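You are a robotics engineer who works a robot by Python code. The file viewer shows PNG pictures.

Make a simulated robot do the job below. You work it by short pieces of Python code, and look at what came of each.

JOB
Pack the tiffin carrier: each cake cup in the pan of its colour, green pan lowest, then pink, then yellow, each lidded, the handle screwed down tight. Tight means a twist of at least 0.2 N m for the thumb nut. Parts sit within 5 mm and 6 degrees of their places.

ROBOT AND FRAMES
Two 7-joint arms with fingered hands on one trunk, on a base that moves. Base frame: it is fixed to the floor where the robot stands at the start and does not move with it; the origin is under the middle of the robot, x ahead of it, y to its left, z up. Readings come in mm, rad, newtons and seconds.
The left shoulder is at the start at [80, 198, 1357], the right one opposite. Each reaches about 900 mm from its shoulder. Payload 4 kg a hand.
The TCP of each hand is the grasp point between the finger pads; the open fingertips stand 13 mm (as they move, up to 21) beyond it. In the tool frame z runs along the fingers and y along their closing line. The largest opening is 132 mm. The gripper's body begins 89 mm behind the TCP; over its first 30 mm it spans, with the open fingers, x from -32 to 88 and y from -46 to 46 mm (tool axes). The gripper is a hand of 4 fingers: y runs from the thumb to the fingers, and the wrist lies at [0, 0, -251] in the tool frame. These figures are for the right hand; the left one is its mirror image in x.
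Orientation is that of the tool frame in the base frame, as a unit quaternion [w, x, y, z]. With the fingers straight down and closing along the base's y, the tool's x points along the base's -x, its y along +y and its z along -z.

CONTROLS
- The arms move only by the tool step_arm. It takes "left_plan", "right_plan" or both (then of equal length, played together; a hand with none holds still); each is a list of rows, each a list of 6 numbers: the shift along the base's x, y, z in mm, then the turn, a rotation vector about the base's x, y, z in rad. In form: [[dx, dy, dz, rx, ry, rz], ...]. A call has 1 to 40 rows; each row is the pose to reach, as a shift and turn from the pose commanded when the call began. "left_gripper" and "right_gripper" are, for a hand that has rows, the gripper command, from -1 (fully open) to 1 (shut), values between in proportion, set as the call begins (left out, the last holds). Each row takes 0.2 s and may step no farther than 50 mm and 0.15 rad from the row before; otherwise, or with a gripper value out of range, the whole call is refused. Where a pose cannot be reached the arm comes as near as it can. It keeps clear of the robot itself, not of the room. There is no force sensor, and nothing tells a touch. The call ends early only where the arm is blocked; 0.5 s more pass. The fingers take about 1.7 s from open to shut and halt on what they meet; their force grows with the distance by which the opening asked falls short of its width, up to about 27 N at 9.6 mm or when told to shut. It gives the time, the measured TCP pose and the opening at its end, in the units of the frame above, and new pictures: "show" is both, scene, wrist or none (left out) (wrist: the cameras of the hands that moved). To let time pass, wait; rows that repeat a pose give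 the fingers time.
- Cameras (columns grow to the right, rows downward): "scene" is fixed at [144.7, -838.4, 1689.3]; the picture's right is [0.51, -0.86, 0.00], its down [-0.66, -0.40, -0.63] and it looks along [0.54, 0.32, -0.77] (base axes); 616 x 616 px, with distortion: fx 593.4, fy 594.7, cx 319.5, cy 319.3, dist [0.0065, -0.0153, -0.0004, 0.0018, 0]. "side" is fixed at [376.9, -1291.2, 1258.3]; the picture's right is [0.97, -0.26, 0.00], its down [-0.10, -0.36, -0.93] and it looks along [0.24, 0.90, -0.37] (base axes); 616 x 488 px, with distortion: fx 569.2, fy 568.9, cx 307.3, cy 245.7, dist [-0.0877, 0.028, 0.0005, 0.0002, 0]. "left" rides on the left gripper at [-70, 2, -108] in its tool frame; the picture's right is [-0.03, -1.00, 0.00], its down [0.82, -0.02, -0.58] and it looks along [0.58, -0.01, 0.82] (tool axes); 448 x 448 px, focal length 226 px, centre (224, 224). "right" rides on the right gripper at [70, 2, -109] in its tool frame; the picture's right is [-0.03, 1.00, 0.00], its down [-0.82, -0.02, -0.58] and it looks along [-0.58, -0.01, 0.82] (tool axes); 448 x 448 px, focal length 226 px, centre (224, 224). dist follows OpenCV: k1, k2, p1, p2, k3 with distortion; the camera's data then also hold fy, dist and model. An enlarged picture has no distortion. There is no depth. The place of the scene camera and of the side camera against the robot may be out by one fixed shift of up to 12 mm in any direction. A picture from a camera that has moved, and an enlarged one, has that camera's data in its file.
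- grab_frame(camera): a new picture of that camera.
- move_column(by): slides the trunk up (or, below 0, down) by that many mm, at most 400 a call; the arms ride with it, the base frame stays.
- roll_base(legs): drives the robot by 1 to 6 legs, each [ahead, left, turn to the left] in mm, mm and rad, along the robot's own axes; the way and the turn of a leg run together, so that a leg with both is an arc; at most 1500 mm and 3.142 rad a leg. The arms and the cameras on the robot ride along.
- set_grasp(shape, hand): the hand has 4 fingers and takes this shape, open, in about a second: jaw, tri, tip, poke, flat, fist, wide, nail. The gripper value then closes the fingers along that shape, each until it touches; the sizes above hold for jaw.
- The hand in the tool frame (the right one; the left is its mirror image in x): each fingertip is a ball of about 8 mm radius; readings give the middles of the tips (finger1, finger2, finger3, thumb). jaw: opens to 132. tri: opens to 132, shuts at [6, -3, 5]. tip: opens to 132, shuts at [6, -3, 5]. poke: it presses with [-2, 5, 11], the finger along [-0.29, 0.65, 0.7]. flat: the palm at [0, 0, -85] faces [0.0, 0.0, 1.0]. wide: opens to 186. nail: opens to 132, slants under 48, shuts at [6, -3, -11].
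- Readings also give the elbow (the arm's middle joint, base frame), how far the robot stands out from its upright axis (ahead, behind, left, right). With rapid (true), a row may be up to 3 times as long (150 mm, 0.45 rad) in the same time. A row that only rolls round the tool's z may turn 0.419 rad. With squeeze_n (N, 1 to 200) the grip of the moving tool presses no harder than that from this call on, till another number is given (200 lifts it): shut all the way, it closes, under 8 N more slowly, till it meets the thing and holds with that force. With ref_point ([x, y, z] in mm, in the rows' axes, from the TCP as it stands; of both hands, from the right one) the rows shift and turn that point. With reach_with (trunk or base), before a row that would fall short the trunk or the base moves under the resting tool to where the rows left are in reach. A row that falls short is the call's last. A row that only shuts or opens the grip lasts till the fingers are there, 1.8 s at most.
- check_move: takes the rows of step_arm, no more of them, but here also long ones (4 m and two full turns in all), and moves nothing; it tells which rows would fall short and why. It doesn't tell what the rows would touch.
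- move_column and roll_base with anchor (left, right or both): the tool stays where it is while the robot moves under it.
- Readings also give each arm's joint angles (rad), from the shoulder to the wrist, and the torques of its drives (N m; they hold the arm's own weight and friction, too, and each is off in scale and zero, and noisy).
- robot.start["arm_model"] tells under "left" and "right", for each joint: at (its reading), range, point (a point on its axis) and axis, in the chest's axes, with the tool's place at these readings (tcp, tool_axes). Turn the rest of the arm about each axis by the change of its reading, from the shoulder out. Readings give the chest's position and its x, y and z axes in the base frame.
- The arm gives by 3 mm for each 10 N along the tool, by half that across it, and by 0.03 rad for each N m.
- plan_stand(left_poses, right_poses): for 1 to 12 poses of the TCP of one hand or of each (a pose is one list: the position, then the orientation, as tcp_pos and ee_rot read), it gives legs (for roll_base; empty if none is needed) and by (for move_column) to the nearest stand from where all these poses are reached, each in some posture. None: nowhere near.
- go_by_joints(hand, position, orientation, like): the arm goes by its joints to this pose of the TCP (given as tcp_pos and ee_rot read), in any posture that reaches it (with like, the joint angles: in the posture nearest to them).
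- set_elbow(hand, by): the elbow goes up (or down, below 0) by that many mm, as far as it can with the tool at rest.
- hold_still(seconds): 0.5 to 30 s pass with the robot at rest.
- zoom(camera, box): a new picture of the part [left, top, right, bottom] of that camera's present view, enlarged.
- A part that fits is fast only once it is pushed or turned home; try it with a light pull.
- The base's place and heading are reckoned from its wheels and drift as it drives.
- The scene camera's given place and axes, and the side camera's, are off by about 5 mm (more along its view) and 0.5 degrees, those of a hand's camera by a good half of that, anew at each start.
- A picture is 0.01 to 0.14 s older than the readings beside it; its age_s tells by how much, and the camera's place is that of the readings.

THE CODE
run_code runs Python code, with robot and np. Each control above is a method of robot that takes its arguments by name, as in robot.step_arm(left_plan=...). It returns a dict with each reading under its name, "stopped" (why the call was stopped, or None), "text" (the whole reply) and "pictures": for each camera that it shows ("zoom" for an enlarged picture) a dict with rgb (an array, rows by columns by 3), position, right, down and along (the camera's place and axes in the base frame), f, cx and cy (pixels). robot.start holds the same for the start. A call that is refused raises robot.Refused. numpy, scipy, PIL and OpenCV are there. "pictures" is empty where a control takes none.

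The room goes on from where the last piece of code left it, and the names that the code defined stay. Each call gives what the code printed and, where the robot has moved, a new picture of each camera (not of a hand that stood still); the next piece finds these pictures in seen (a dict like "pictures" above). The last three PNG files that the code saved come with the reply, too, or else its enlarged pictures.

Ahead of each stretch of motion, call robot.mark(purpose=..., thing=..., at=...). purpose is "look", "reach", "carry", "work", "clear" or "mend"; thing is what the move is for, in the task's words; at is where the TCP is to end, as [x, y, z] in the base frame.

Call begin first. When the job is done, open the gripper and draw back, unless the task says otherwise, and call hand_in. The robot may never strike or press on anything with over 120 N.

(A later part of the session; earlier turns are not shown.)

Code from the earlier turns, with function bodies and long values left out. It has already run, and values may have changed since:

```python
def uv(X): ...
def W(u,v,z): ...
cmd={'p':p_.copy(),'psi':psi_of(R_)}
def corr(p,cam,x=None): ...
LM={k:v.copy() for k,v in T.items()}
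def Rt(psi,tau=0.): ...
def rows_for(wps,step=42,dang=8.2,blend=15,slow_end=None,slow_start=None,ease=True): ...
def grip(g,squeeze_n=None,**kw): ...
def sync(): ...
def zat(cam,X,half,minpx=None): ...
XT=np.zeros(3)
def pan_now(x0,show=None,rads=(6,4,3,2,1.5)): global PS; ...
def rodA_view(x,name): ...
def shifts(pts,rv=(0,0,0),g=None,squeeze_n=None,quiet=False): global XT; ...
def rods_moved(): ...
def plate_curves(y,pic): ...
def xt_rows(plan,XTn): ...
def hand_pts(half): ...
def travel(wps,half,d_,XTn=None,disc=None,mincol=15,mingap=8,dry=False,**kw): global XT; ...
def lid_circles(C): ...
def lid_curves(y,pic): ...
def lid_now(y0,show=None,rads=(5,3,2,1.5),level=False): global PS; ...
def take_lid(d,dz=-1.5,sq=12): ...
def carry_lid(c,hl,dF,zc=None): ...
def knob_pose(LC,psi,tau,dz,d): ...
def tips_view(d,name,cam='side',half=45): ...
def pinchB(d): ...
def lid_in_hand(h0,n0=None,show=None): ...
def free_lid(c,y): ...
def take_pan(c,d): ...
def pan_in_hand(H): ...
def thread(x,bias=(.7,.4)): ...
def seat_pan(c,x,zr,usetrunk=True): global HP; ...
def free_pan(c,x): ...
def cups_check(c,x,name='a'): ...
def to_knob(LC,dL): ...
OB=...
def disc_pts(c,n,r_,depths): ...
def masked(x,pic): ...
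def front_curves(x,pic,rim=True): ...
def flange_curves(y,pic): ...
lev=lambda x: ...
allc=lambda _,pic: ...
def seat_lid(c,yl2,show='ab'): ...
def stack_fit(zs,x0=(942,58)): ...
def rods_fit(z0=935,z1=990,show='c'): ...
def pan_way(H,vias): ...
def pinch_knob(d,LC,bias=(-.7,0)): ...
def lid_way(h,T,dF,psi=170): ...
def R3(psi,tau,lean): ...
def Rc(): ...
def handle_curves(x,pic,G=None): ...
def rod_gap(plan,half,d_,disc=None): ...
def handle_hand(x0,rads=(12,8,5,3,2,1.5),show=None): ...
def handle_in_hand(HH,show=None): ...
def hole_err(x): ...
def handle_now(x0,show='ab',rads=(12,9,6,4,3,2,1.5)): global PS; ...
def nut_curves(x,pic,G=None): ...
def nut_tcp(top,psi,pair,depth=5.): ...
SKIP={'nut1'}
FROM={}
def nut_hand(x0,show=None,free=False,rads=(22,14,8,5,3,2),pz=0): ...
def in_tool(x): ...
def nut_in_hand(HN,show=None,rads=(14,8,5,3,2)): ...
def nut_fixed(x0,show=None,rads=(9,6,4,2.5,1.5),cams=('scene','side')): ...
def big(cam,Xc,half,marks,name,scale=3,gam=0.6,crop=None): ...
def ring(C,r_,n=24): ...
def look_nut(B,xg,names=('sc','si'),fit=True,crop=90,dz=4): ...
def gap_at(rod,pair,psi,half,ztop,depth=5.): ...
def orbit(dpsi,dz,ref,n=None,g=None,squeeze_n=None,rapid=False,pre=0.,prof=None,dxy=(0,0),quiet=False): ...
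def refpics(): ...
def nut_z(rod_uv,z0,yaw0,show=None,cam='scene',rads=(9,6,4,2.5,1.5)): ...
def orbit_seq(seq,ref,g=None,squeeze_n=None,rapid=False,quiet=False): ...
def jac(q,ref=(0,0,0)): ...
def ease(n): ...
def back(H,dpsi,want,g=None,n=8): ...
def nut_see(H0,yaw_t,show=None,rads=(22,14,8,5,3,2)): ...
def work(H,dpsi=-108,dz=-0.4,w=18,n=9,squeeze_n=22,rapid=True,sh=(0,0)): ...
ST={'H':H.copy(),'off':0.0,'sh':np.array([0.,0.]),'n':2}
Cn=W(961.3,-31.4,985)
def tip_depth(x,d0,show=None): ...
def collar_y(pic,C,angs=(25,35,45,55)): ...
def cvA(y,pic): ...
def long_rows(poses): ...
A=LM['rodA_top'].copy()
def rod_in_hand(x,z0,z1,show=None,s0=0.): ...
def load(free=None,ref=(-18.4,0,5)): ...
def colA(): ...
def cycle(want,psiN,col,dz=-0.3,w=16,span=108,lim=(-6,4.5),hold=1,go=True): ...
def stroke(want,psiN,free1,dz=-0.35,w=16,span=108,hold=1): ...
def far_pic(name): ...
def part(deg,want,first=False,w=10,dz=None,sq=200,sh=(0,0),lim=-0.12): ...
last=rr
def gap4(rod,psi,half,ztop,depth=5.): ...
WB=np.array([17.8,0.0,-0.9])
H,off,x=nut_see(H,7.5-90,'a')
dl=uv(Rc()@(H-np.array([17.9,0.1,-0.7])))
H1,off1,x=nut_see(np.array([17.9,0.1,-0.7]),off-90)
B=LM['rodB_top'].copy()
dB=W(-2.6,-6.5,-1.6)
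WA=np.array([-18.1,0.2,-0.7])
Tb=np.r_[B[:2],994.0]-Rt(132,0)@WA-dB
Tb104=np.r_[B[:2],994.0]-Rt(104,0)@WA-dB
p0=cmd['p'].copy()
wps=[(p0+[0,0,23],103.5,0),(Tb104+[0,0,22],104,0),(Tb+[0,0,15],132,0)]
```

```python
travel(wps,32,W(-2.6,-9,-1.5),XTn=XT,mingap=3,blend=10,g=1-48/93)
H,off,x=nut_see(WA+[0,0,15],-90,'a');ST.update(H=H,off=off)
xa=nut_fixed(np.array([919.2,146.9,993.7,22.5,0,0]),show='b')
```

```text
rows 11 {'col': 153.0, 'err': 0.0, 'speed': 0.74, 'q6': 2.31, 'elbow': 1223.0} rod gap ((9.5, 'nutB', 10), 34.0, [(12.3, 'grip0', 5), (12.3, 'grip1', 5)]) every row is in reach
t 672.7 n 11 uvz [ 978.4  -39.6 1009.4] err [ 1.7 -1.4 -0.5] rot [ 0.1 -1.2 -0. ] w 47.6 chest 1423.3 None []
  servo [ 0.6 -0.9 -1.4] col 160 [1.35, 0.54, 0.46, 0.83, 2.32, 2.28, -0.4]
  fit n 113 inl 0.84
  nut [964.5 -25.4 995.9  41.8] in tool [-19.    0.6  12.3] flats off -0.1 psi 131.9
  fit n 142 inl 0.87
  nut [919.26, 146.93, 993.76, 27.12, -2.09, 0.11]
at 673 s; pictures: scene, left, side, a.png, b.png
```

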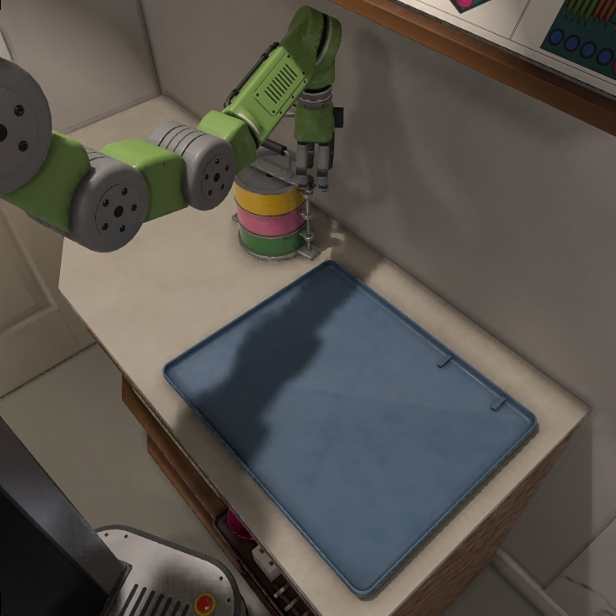

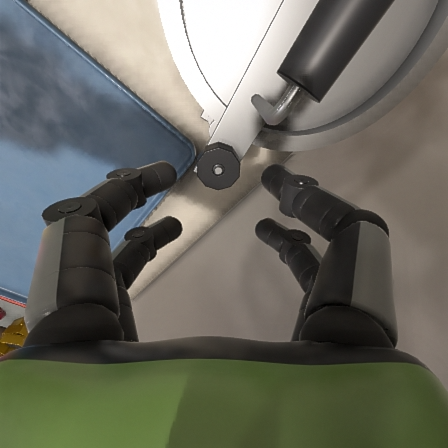

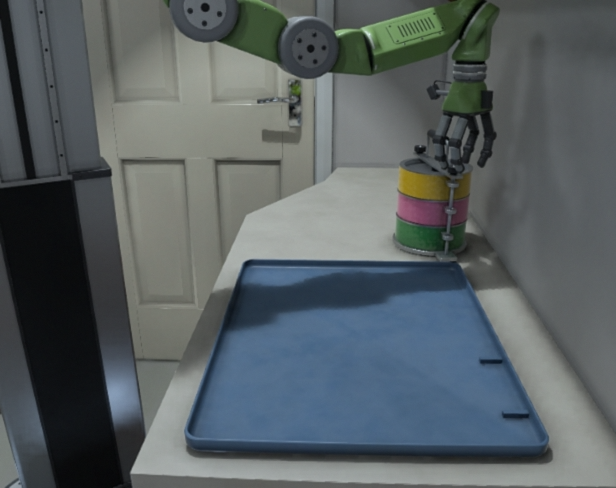

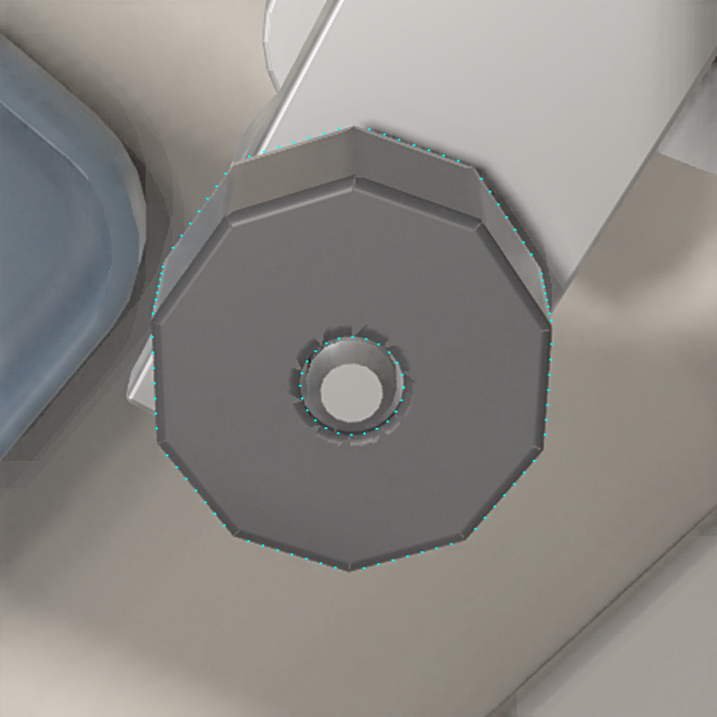

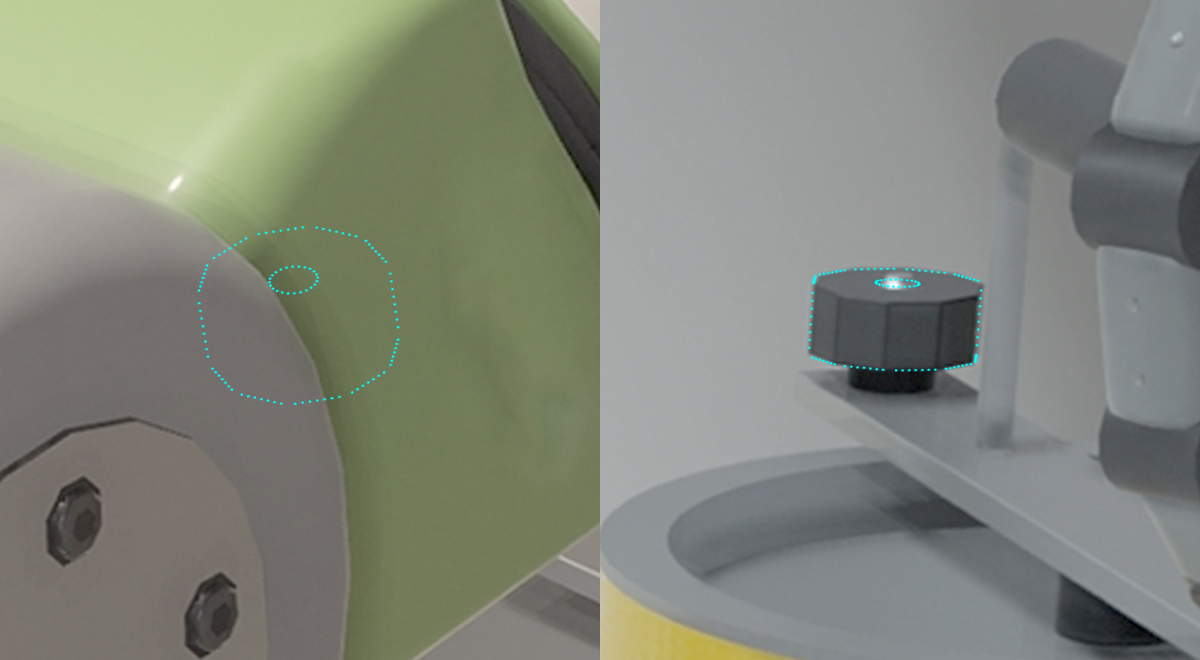

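```python
dl=uv(Rc()@(H-WA));print(dl)
shifts([(dl[0],dl[1],-5),(dl[0],dl[1],-10.5),tuple(dl)],rv=(0,0.7,0),g=1-35/93)
H,off,x=nut_see(WA,-90,'a');ST.update(H=H,off=off)
```

```text
[ -0.9   0.4 -13. ]
t 673.7 n 3 uvz [975.1 -40.4 997.9] err [-1.4 -1.6  2.4] rot [ 0.1 -0.4 -0. ] w 34.1 chest 1423.3 None []
  servo [-1.3 -0.2  1.5] [0.82, 16.74, 11.62, 7.15, -0.06, 0.05, 0.07]
  fit n 113 inl 0.81
  nut [963.8 -25.3 996.2  41.8] in tool [-17.7  -0.6   0.7] flats off -0.3 psi 132.1
at 674 s; pictures: scene, left, side, a.png
```

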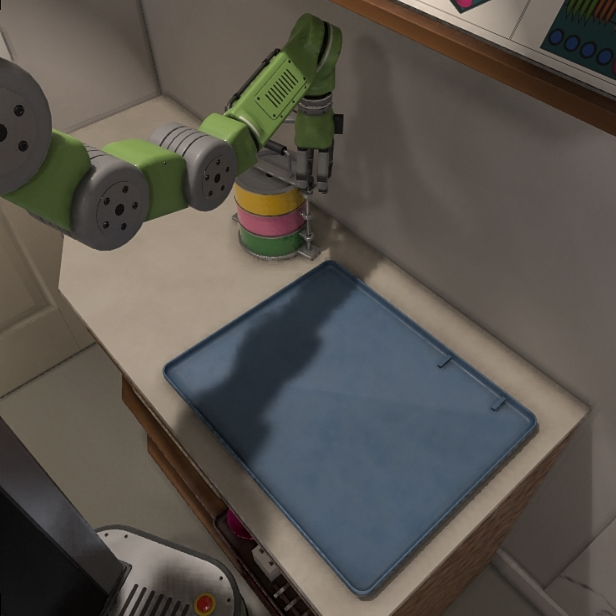

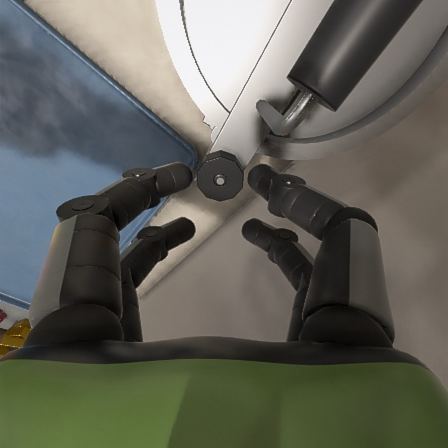

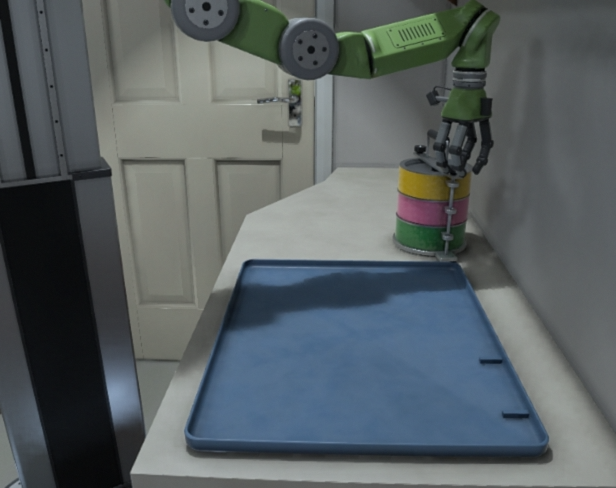

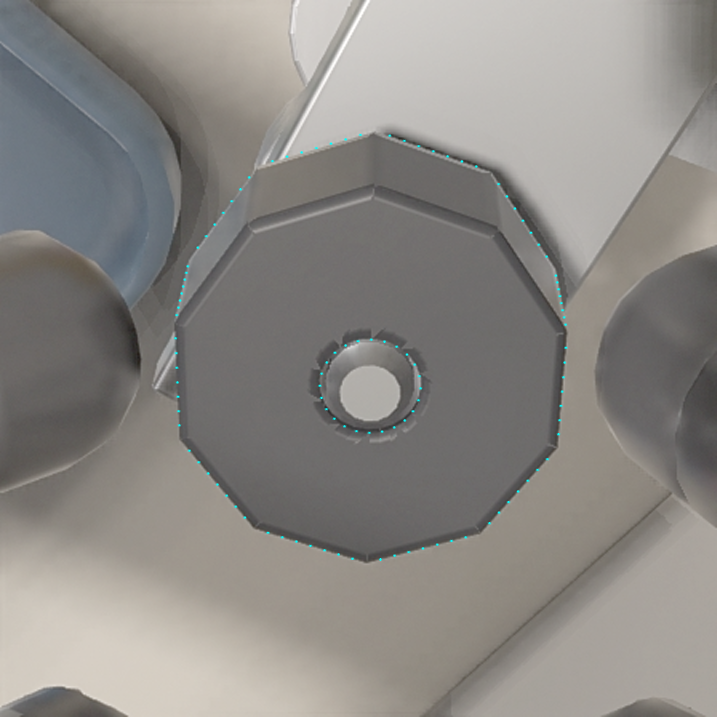

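```python
robot.mark(purpose='work',thing='first thumb nut',at=[float(v) for v in nut_tcp(np.r_[B[:2],994],52,'A')-dB])
dl=uv(Rc()@(H-WA))*0.8
shifts([tuple(dl)],quiet=True)
H,off,x=nut_see(WA,-90);ST.update(H=H,off=off)
grip(1-10/93,squeeze_n=200)
H1,off1,x=nut_see(H,off-90);load(None,(-18,0,5));ST.update(H1=H1,off1=off1,H=H1.copy());print(last['left_fingertips'])
part(20,WA,lim=-0.4)
```

```text
fit n 113 inl 0.83
  nut [964.1 -25.1 995.7  41.8] in tool [-18.7   0.5  -0.6] flats off -0.2 psi 132.0
t 675.2 n 1 uvz [977.7 -41.2 995.5] err [ 0.7 -2.6  0.3] rot [ 0.1 -0.4  0.1] w 18.1 chest 1423.3 None []
  fit n 112 inl 0.69
  nut [964.6 -25.1 994.9  41.6] in tool [-18.6   0.4  -0.8] flats off -0.4 psi 132.0
  F [-0.3  0. ] twist -0.028 [0.75, 17.33, 12.05, 7.58, -0.03, 0.15, 0.03]
[[-17.7, 16.9, 5.0], [18.3, 5.1, -0.3], [18.1, -5.9, 0.4], [-19.4, -16.8, 5.5]]
  fit n 112 inl 0.67
  nut [964.8 -26.1 995.7  24.7] in tool [-18.7   0.6  -0.3] flats off 2.5 psi 112.2
  F [-0.3  1.7] twist -0.159 [1.82, 18.4, 12.12, 7.48, -0.33, -0.18, -0.11]
part 20 psi 112.0 lag 2.9 t 676.3 None tips [[-18.0, 18.0, 4.7], [18.9, 5.2, 1.0], [18.0, -4.9, 0.3], [-19.4, -16.8, 5.5]]
at 676 s; pictures: scene, left, side, a.png
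```

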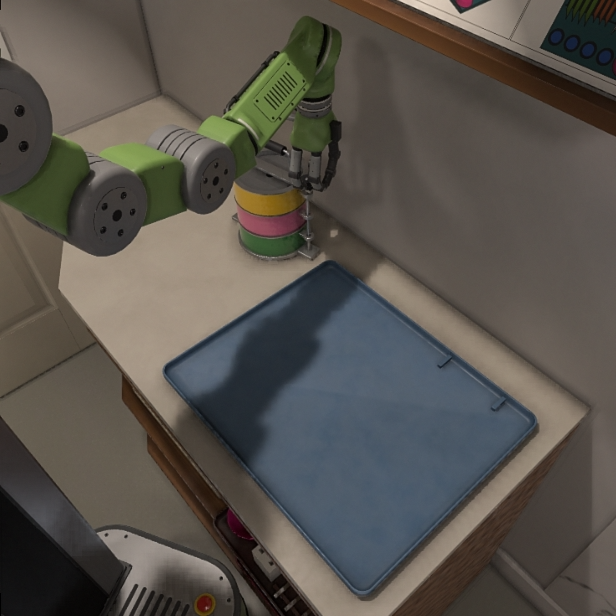

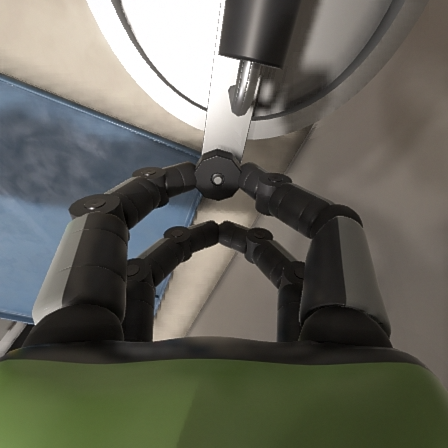

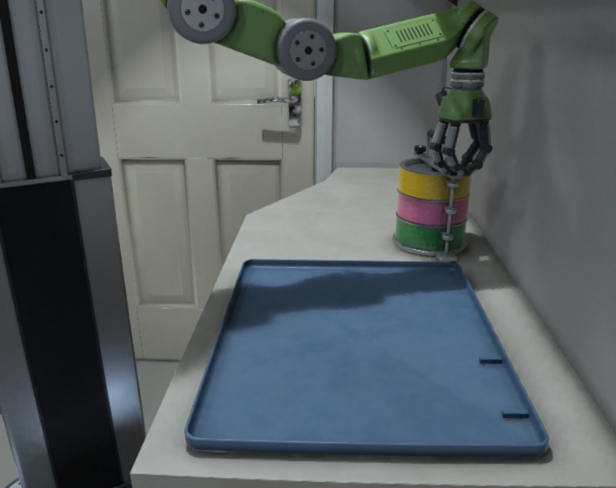

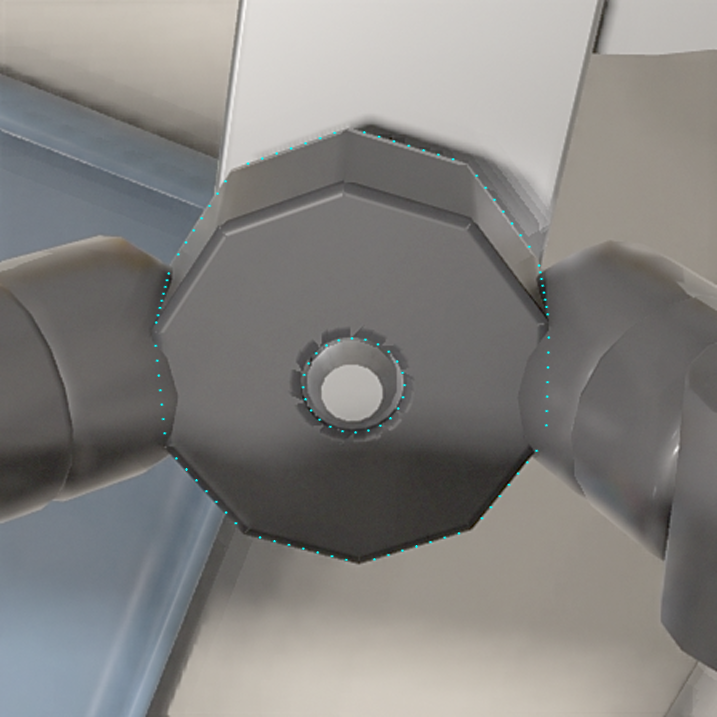

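```python
for i in range(4):
    o=ST['off1'];part(15,WA,lim=-0.45,sh=tuple(-0.25*ST['F']))
    if ST['off1']-o>3.5 or np.hypot(*ST['F'])>4: print('slipping');break
```

```text
fit n 112 inl 0.62
  nut [964.1 -24.8 995.6   9.7] in tool [-18.4   0.8  -0.4] flats off 2.5 psi 97.2
  F [0.5 1.6] twist -0.102 [1.17, 17.38, 12.5, 7.5, -0.48, -0.24, -0.06]
part 15 psi 97.0 lag -0.1 t 677.2 None tips [[-18.0, 18.0, 4.7], [18.9, 5.2, 1.0], [18.0, -4.9, 0.3], [-17.4, -16.8, 5.2]]
  fit n 112 inl 0.67
  nut [964.6 -25.  995.7  -4.9] in tool [-18.5   0.6  -0.5] flats off 2.8 psi 82.3
  F [-0.6  1. ] twist -0.159 [1.06, 17.29, 12.47, 7.27, -0.41, 0.01, -0.09]
part 15 psi 82.0 lag 0.3 t 678.0 None tips [[-18.0, 18.0, 4.7], [18.9, 5.2, 1.0], [18.0, -4.9, 0.3], [-17.4, -16.8, 5.2]]
  fit n 112 inl 0.76
  nut [964.2 -24.8 996.  -19.8] in tool [-18.7   0.7  -0.8] flats off 2.7 psi 67.5
  F [-0.3  1. ] twist -0.146 [1.38, 16.31, 11.34, 6.65, -0.17, -0.03, -0.08]
part 15 psi 67.0 lag -0.0 t 678.7 None tips [[-18.0, 18.0, 4.7], [18.9, 5.2, 1.0], [18.0, -4.9, 0.3], [-17.4, -16.8, 5.2]]
  fit n 113 inl 0.65
  nut [963.1 -25.6 994.8 -35.3] in tool [-18.2   0.7   0.3] flats off 2.6 psi 52.2
  F [0.8 0.3] twist -0.156 [0.72, 16.54, 12.68, 7.44, 0.02, -0.01, -0.11]
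part 15 psi 52.0 lag -0.2 t 679.5 None tips [[-18.0, 18.0, 4.7], [18.9, 5.2, 1.0], [18.0, -4.9, 0.3], [-19.2, -16.9, 5.8]]
at 679 s; pictures: scene, left, side, a.png
```

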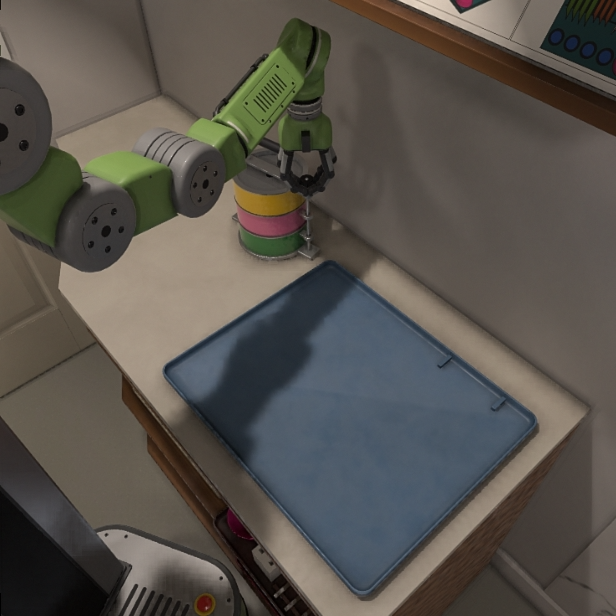

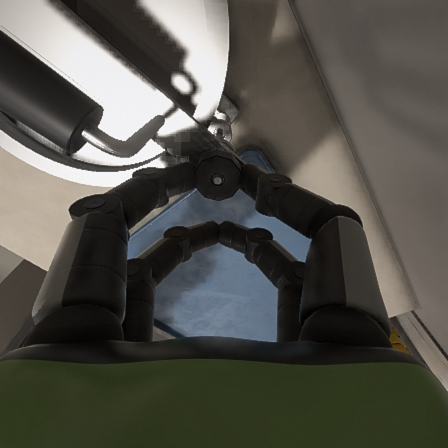

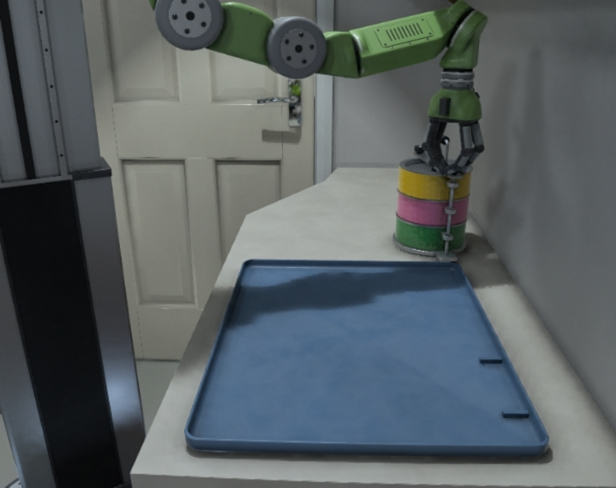

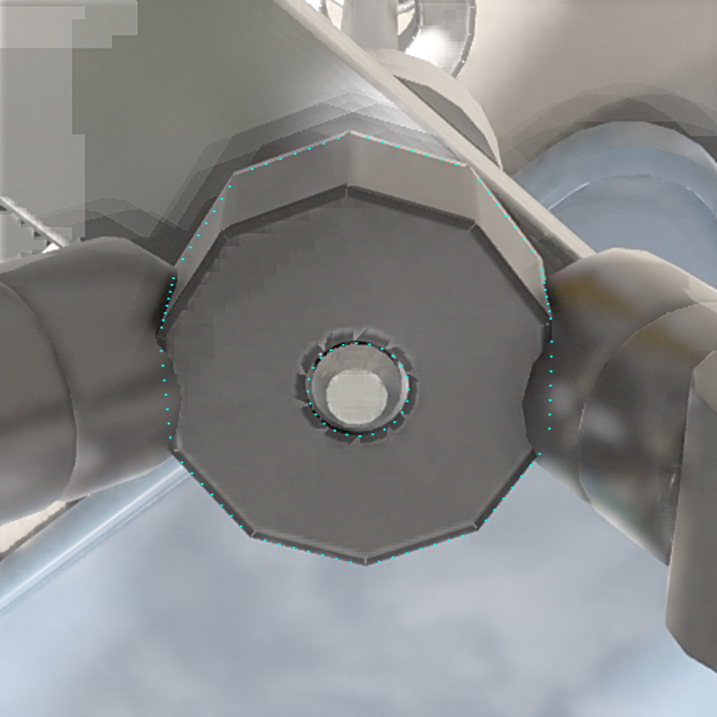

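```python
def colB(): return collar_y(corr(zat('side',Cn,32),'side'),Cn,(0,15,30,45))
print(colB(),tip_depth(ST['x'],-1.2)[0])
WA=np.array([-18.3,0.3,-0.9])
ST['H']=np.array([-18.6,0.5,-0.3])
if cycle(WA,159.5,colB,go=False):
    grip(1-10/93,squeeze_n=200)
    H1,off1,x=nut_see(ST['H'],ST['off']-90);ST['F']=load(None,(-18,0,5));ST.update(H1=H1,off1=off1,H=H1.copy());print(last['left_fingertips'])
    tot=cmd['psi']-50
    for i in range(5):
        o=ST['off1'];part(tot/5,WA,lim=-0.45,sh=tuple(-0.25*ST['F']))
        if (ST['off1']-o+12)%36-12>(5.5 if i==0 else 3.5) or np.hypot(*ST['F'])>4: print('slipping');break
```

```text
fit n 75 inl 0.8
[978.25, 978.3, 978.25, 978.35] -1.2263715018895287
  fit n 113 inl 0.77
  nut [963.2 -24.6 996.2  74.2] in tool [-17.5  -1.5  -0.6] flats off 1.2 psi 163.0
t 683.6 n 1 uvz [981.5 -31.8 994. ] err [ 2.  -0.7 -1.7] rot [ 0.3 -0.5 -0.1] w 21.4 chest 1423.0 None []
  fit n 113 inl 0.73
  nut [964.  -23.8 995.2  74.5] in tool [-17.6  -0.9  -1.7] flats off 2.1 psi 162.4
  F [-0.8 -1.4] twist 0.087 [0.1, 17.91, 12.47, 7.72, 0.24, 0.5, 0.17]
[[-17.5, 16.9, 3.7], [17.9, 5.4, -1.9], [17.9, -4.5, -0.4], [-18.7, -18.7, 3.5]]
  fit n 110 inl 0.74
  nut [965.1 -23.5 995.8  60.7] in tool [-17.6  -0.2  -1.5] flats off 10.3 psi 140.3
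  F [2.9 1.5] twist -0.14 [1.02, 19.85, 12.89, 8.03, -0.1, -0.49, -0.14]
part 23 psi 140.0 lag 8.3 t 684.8 None tips [[-17.5, 16.9, 3.7], [17.9, 5.4, -1.9], [17.9, -4.5, -0.4], [-18.3, -17.4, 4.1]]
slipping
at 685 s; pictures: scene, left, side, a.png
```

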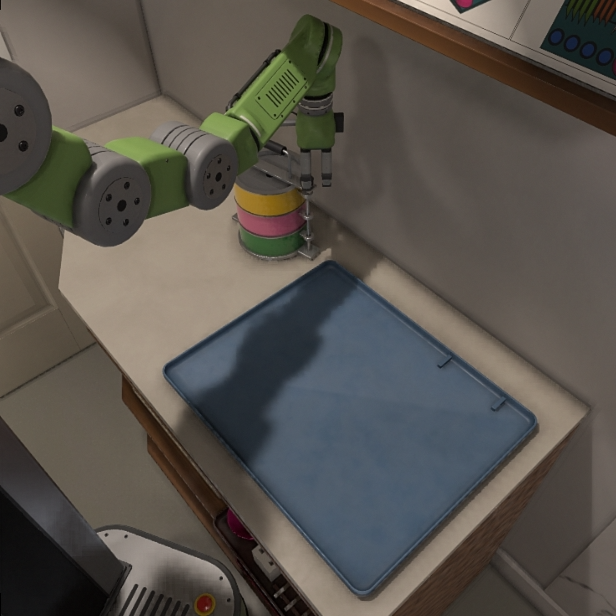

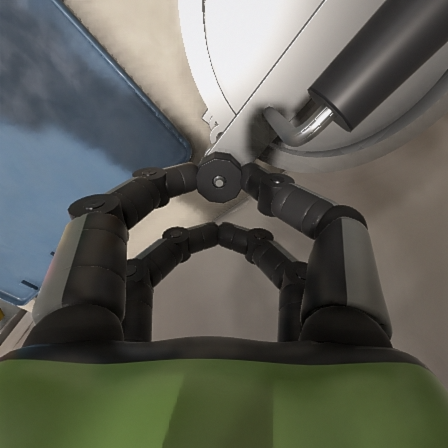

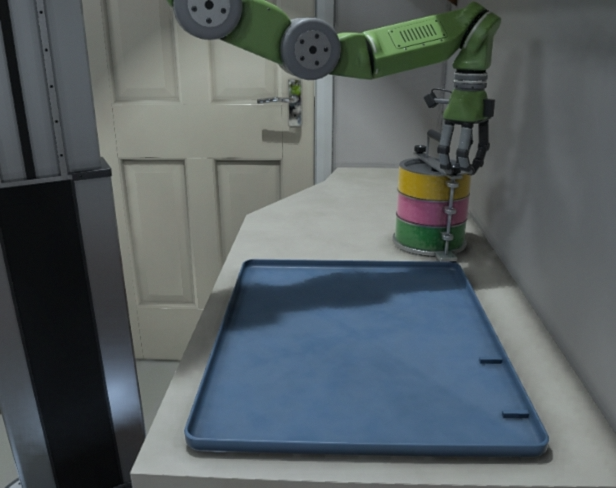

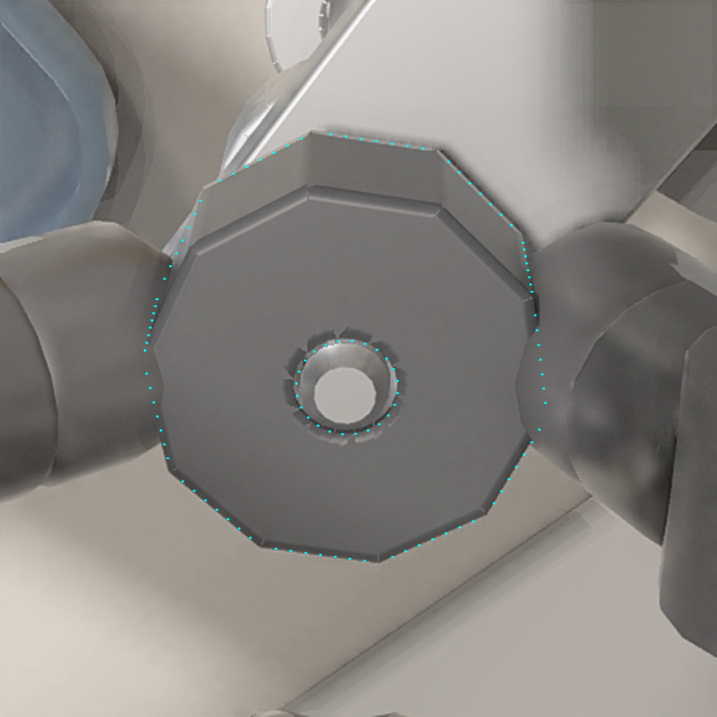

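```python
part(8,WA,lim=-0.45,sh=tuple(-0.35*ST['F']))
```

```text
fit n 110 inl 0.71
  nut [963.  -25.3 995.2  53.4] in tool [-17.7  -0.6  -1.7] flats off 10.8 psi 132.5
  F [ 2.1 -0.7] twist -0.126 [-0.32, 19.37, 13.3, 8.05, 0.18, 0.06, -0.09]
part 8 psi 132.0 lag 0.5 t 686.1 None tips [[-17.5, 16.9, 3.7], [17.9, 5.4, -1.9], [17.9, -4.5, -0.4], [-18.6, -17.6, 3.5]]
at 686 s; pictures: scene, left, side, a.png
```

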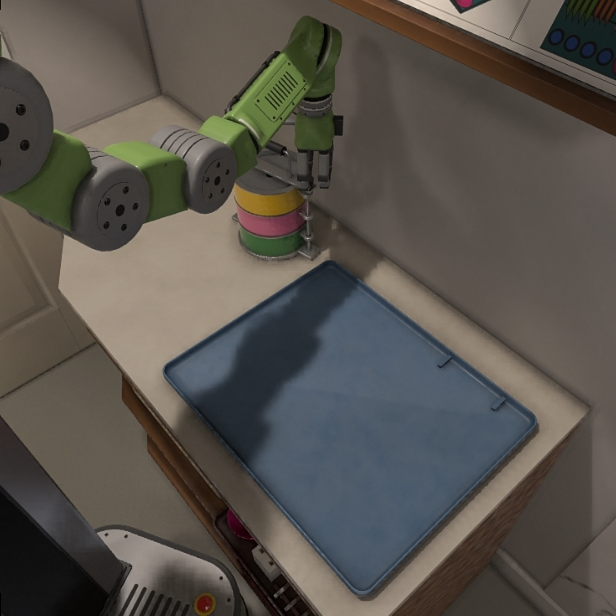

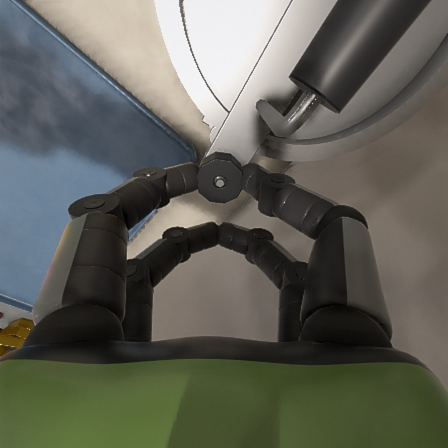

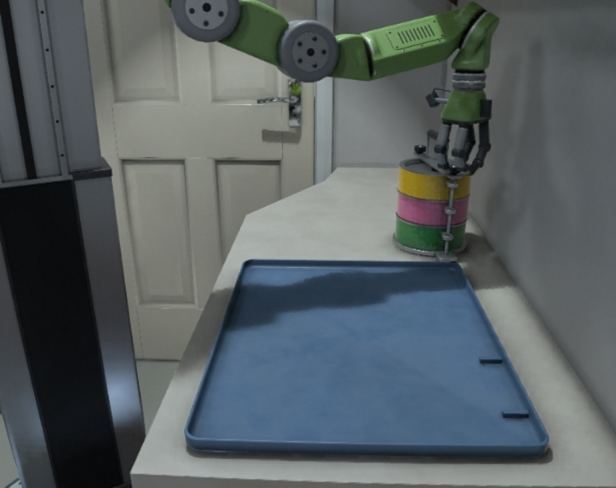

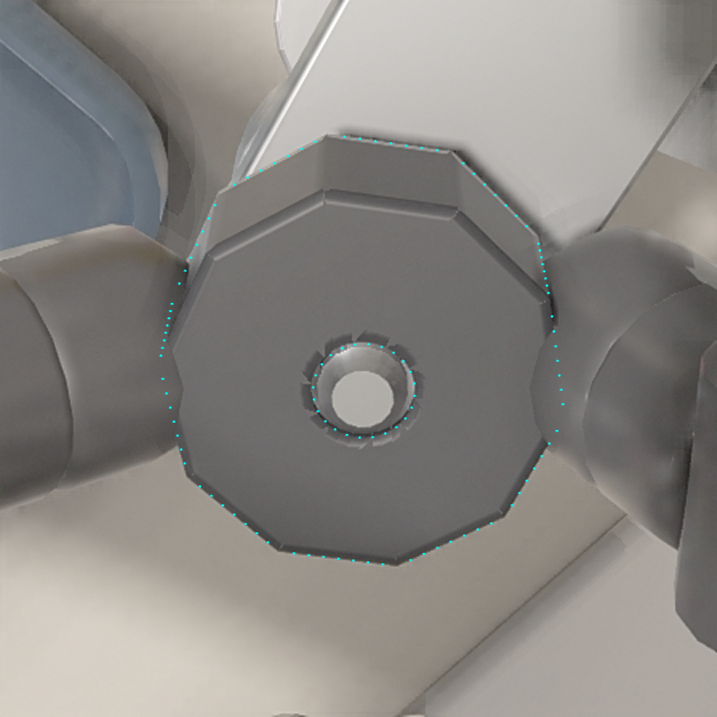

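```python
for i in range(4):
    o=ST['off1'];part(20.5,WA,lim=-0.45,sh=tuple(-0.25*ST['F']))
    if (ST['off1']-o+12)%36-12>3.0 or np.hypot(*ST['F'])>4: print('slipping');break
print(colB(),tip_depth(ST['x'],-1.4)[0])
```

```text
fit n 111 inl 0.72
  nut [963.7 -25.6 995.3  33.4] in tool [-17.8  -0.8  -1.6] flats off 11.6 psi 111.8
  F [-1.9 -0.7] twist -0.192 [0.82, 17.76, 13.06, 7.93, 0.1, 0.47, -0.1]
part 20 psi 111.5 lag 0.7 t 687.1 None tips [[-17.8, 15.8, 3.5], [17.9, 5.4, -1.9], [17.9, -4.5, -0.4], [-18.6, -17.6, 3.5]]
  fit n 112 inl 0.55
  nut [964.7 -25.5 994.8  13.8] in tool [-17.5  -0.8  -1.3] flats off 12.4 psi 91.4
  F [-1.2  1.4] twist -0.156 [1.6, 19.03, 13.38, 7.85, -0.46, -0.03, -0.08]
part 20 psi 91.0 lag 0.8 t 688.1 None tips [[-17.8, 15.8, 3.5], [17.9, 5.4, -1.9], [17.9, -4.5, -0.4], [-18.6, -17.6, 3.5]]
  fit n 110 inl 0.7
  nut [964.2 -24.7 994.2  -5.9] in tool [-17.6  -0.5  -1.5] flats off 13.1 psi 71.0
  F [1.3 1.7] twist -0.202 [1.16, 19.13, 14.78, 9.01, -0.4, -0.35, -0.16]
part 20 psi 70.5 lag 0.7 t 689.1 None tips [[-18.1, 17.0, 4.4], [17.9, 5.4, -1.9], [17.9, -4.5, -0.4], [-18.6, -17.6, 3.5]]
  fit n 110 inl 0.79
  nut [965.5 -24.7 995.9 -25.5] in tool [-17.9  -0.5  -1.6] flats off 13.8 psi 50.6
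  F [ 1.8 -0.4] twist -0.235 [-0.02, 19.21, 15.11, 9.34, 0.15, 0.03, -0.21]
part 20 psi 50.0 lag 0.7 t 690.9 None tips [[-18.1, 17.0, 4.4], [17.9, 5.4, -1.9], [17.9, -4.5, -0.4], [-18.6, -17.6, 3.5]]
  fit n 74 inl 0.76
[977.9, 977.95, 978.15, 978.05] -1.4195457880629643
at 691 s; pictures: scene, left, side, a.png
```

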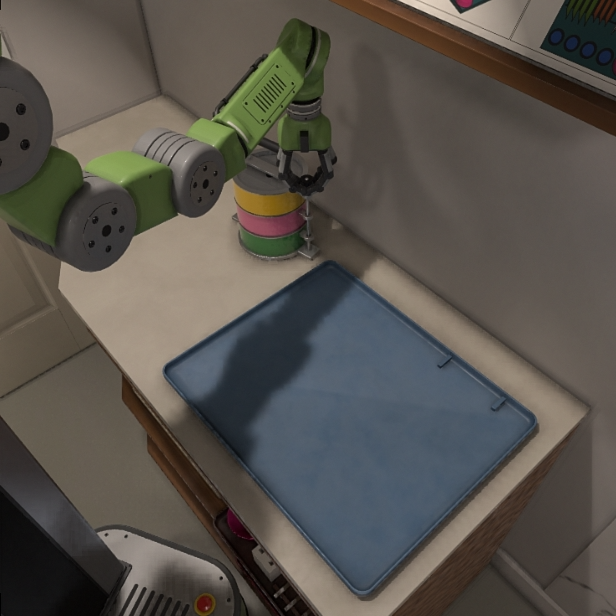

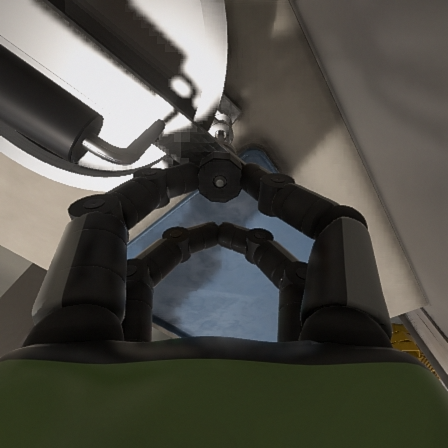

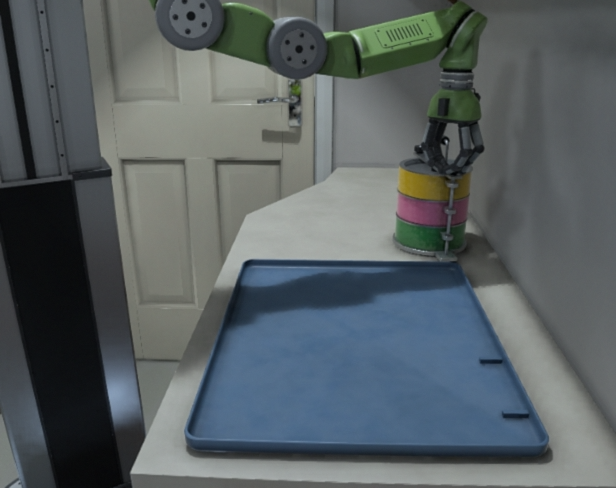

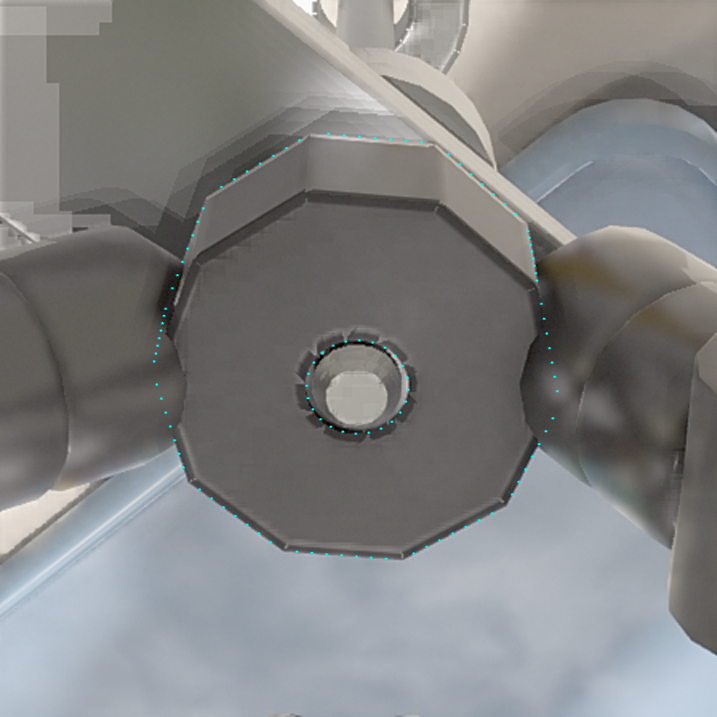

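```python
WA=np.array([-18.2,0.2,-0.9])
ST['H']=np.array([-17.7,-0.5,-0.2])
if cycle(WA,139,colB,go=False,lim=(-6,4.5)):
    grip(1-10/93,squeeze_n=200)
    H1,off1,x=nut_see(ST['H'],ST['off']-90);ST['F']=load(None,(-18,0,5));ST.update(H1=H1,off1=off1,H=H1.copy());print(last['left_fingertips'])
    for i in range(4):
        o=ST['off1'];part(8 if i==0 else 12,WA,lim=-0.45,sh=tuple(-0.25*ST['F']))
        if (ST['off1']-o+12)%36-12>(6 if i==0 else 3.0) or np.hypot(*ST['F'])>4: print('slipping');break
```

```text
fit n 113 inl 0.84
  nut [964.7 -24.5 995.4  47.8] in tool [-17.7  -1.   -1.8] flats off 2.2 psi 135.6
t 696.3 n 1 uvz [976.9 -38.5 994.8] err [ 0.3 -1.   1.1] rot [ 0.3 -0.4 -0.2] w 19.7 chest 1423.3 None []
  fit n 112 inl 0.82
  nut [963.1 -25.  995.8  48. ] in tool [-17.8  -0.3  -2.1] flats off 2.3 psi 135.7
  F [-1.1 -1. ] twist -0.111 [0.17, 18.51, 12.94, 7.68, 0.05, 0.45, -0.03]
[[-17.8, 17.3, 4.7], [19.0, 4.7, 0.2], [18.3, -4.7, 0.0], [-18.4, -18.8, 4.2]]
  fit n 112 inl 0.74
  nut [964.5 -24.9 995.3  45.5] in tool [-18.2  -0.2  -1.8] flats off 7.2 psi 128.3
  F [ 1.3 -0.2] twist -0.199 [0.06, 19.86, 13.76, 8.22, -0.01, 0.04, -0.16]
part 8 psi 127.9 lag 4.9 t 697.2 None tips [[-17.8, 17.3, 4.7], [19.0, 4.7, 0.2], [18.3, -4.7, 0.0], [-19.3, -16.8, 3.8]]
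  fit n 113 inl 0.73
  nut [964.3 -26.1 995.4  33.3] in tool [-17.9  -0.1  -1.7] flats off 7.2 psi 116.1
  F [-1.9  2.2] twist -0.299 [2.15, 17.99, 13.35, 8.41, -0.71, -0.12, -0.23]
part 12 psi 115.9 lag -0.0 t 698.7 None tips [[-17.8, 17.3, 4.7], [19.0, 4.7, 0.2], [18.3, -4.7, 0.0], [-19.3, -16.8, 3.8]]
  fit n 113 inl 0.73
  nut [964.8 -24.4 994.8  30. ] in tool [-17.9  -0.1  -1.5] flats off 15.3 psi 104.7
  F [2.5 2.2] twist -0.38 [1.02, 18.52, 12.59, 7.64, -0.54, -0.59, -0.38]
part 12 psi 103.9 lag 8.1 t 699.6 None tips [[-18.2, 17.9, 4.4], [19.0, 4.7, 0.2], [18.3, -4.7, 0.0], [-20.2, -17.9, 3.5]]
slipping
at 700 s; pictures: scene, left, side, a.png
```

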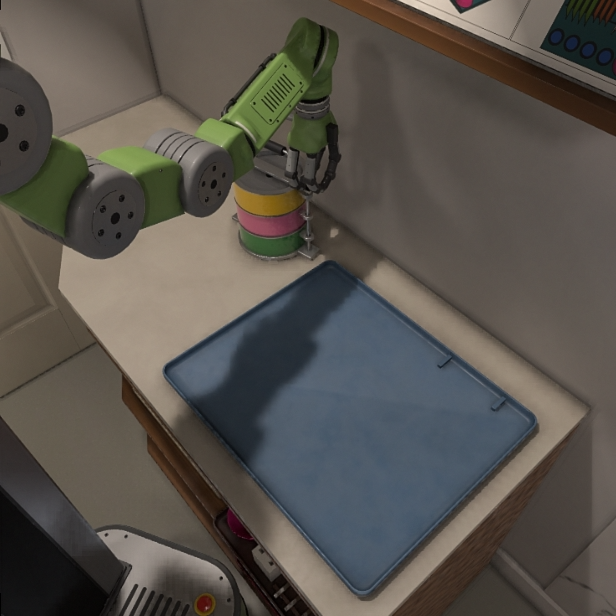

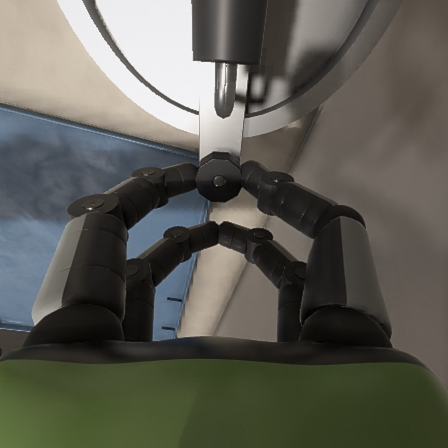

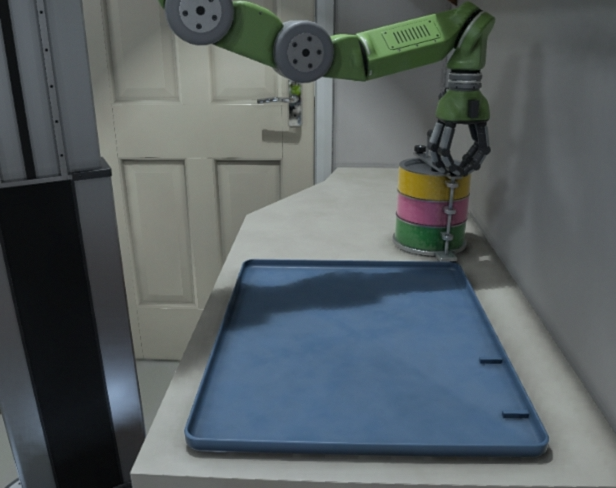

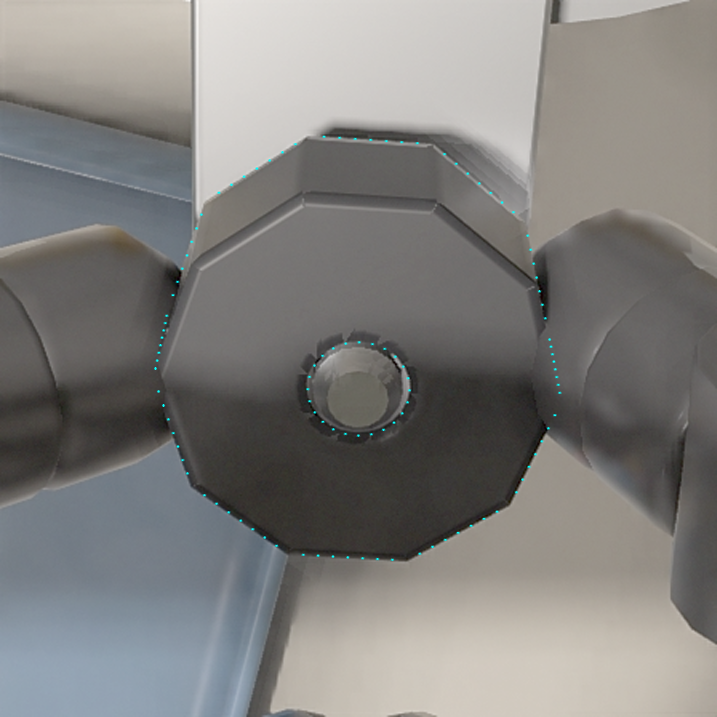

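```python
dA2=W(919.2-921.6,146.9-158.4,993.7-994.6)
WA=np.array([-18.0,0.1,-1.6])
psiF=292.5
Ta=np.r_[A[:2],993.7]-Rt(psiF,0)@WA-dA2
ax=(A-B);ax[2]=0;ax/=np.linalg.norm(ax);lf=np.cross([0,0,1],ax);print(uv(lf))
FROM.clear();FROM.update({'nutB':2,'rodB_top':2,'end-1':2,'stack':2})
p0=cmd['p'].copy();zz_=Ta[2]+24
def at(s,l): q_=B+ax*s+lf*l-W(-2.5,-9,0);q_[2]=zz_;return q_
wps=[(p0+[0,0,23],cmd['psi'],0),(at(-12,50),118,0),(at(45,85),160,0),(at(140,85),215,0),(at(208,50),262,0),(Ta+[0,0,21]+ax*4,psiF-3,0),(Ta+[0,0,15],psiF,0)]
travel(wps,27,W(-2.5,-9,-1.2),XTn=XT,mingap=3,dry=True,blend=18)
```

```text
[-1.  -0.2  0. ]
  rows 25 {'col': 115.0, 'err': 0.0, 'speed': 1.02, 'q6': 2.65, 'elbow': 1177.0} rod gap ((3.6, 'nutA', 23), 40.3, [(4.1, 'rodA_top', 23), (6.3, 'nutB', 2)]) left hand would fall short: row 24, 25 (row 24: joint 4, 7 at its end (1 is at the shoulder); short by 1.0 mm and 1.1 rad; another posture of the arm reaches the last pose; with reach_with the robot looks for a place from which the rows are in reach)
at 700 s; pictures: scene, side
```

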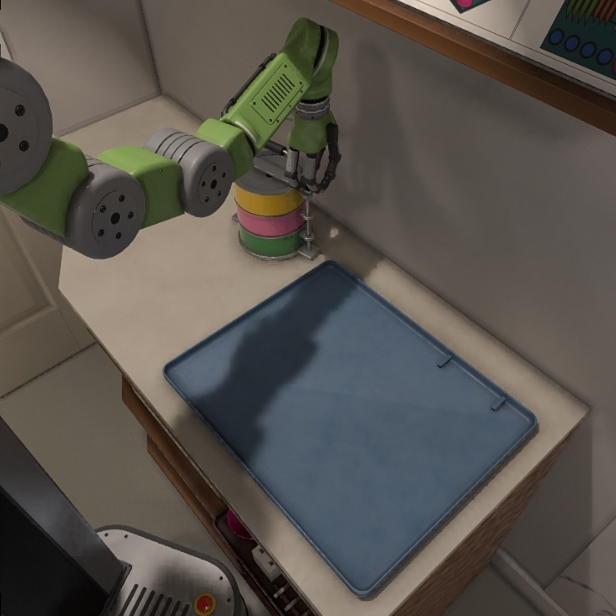

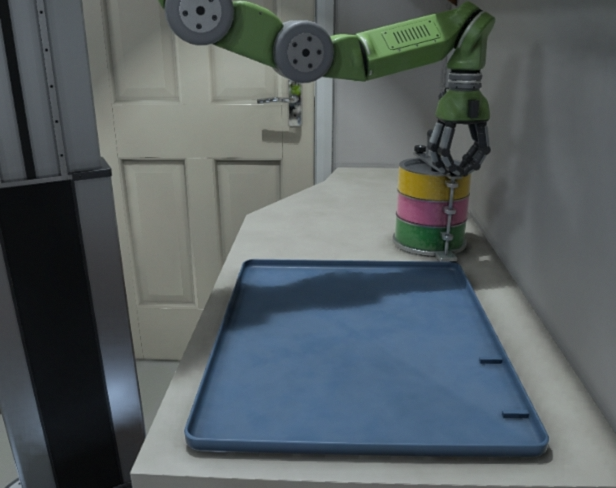

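```python
Ta2=np.r_[A[:2],993.7]-Rt(280,0)@WA-dA2
wps=[(p0+[0,0,24],cmd['psi'],0),(at(-12,50),118,0),(at(45,85),160,0),(at(140,85),215,0),(at(206,50),258,0),(Ta2+[0,0,22],280,0)]
travel(wps,27,W(-2.5,-9,-1.2),XTn=XT,mingap=3,dry=True,blend=18)
plan=rows_for(wps,blend=18);print(rod_gap(plan,27,W(-2.5,-9,-1.2)))
SK=set(SKIP);SKIP.update({'nutA','nutB','rodA_top','rodB_top','end1','end-1','stack'});print(rod_gap(plan,27,W(-2.5,-9,-1.2)));SKIP.clear();SKIP.update(SK)
```

```text
rows 24 {'col': 115.0, 'err': 0.0, 'speed': 1.07, 'q6': 2.65, 'elbow': 1177.0} rod gap ((5.0, 'nutA', 22), 40.2, [(5.2, 'rodA_top', 22), (6.7, 'nutB', 2)]) every row is in reach
((5.0, 'nutA', 22), 40.2, [(5.2, 'rodA_top', 22), (6.7, 'nutB', 2)])
((9.1, 'post-1', 3), 40.2, [(10.5, 'grip0', 4), (12.5, 'grip16', 17)])
at 700 s; pictures: scene, side
```

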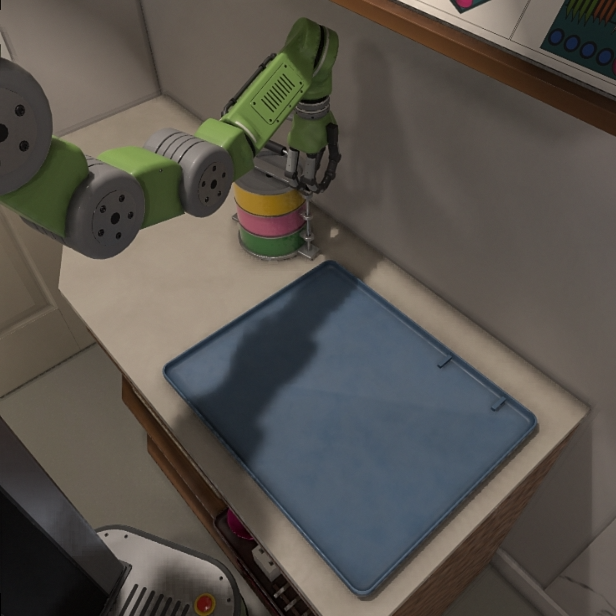

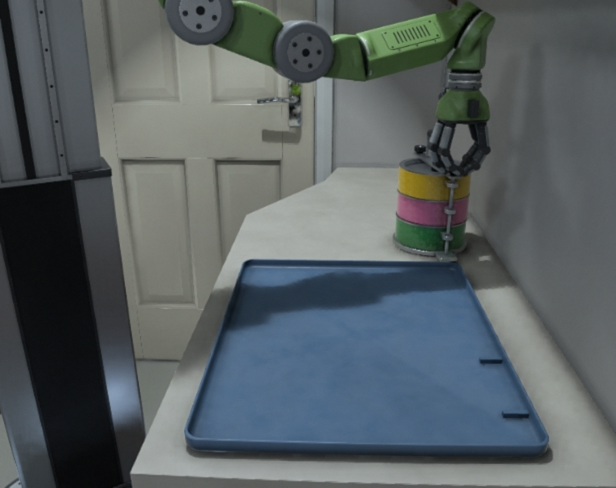

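```python
robot.mark(purpose='clear',thing='first thumb nut',at=[float(v) for v in cmd['p']+[0,0,25]])
grip(1-38/93);print(sync())
p0=cmd['p'].copy();zz_=Ta[2]+26
wps=[(p0+[0,0,26],cmd['psi'],0),(at(-18,54),116,0),(at(42,90),160,0),(at(140,90),215,0),(at(208,54),258,0),(Ta2+[0,0,24],279,0)]
robot.mark(purpose='reach',thing='second thumb nut',at=[float(v) for v in Ta])
travel(wps,27,W(-2.5,-9,-1.2),XTn=XT,mingap=4,blend=18)
H,off,x=nut_see(WA+[0,0,24],13.5-90,'a',rads=(35,22,14,8,5,3,2));ST.update(H=H,off=off)
```

```text
t 701.5 n 1 uvz [968.8 -44.5 994.6] err [-0.4 -2.8  1.1] rot [-0.4 -0.8  0.1] w 39.2 chest 1423.9 None []
[-1.  -0.4  0.9]
  rows 24 {'col': 113.0, 'err': 0.0, 'speed': 1.1, 'q6': 2.68, 'elbow': 1176.0} rod gap ((7.0, 'nutA', 22), 41.2, [(7.1, 'rodA_top', 22), (9.1, 'nutB', 2)]) every row is in reach
t 706.7 n 24 uvz [ 917.6  174.3 1018.3] err [-0.5 -1.7  1.3] rot [1.  1.8 0.3] w 39.2 chest 1423.6 None []
  servo [-0.6 -2.5 -0.2] col 178 [1.7, 1.02, -0.07, 0.74, 2.38, 2.12, 1.91]
  fit n 112 inl 0.87
  nut [921.8 157.5 995.7 202.3] in tool [-16.9   2.2  20.7] flats off 13.1 psi -80.8
at 707 s; pictures: scene, left, side, a.png
```

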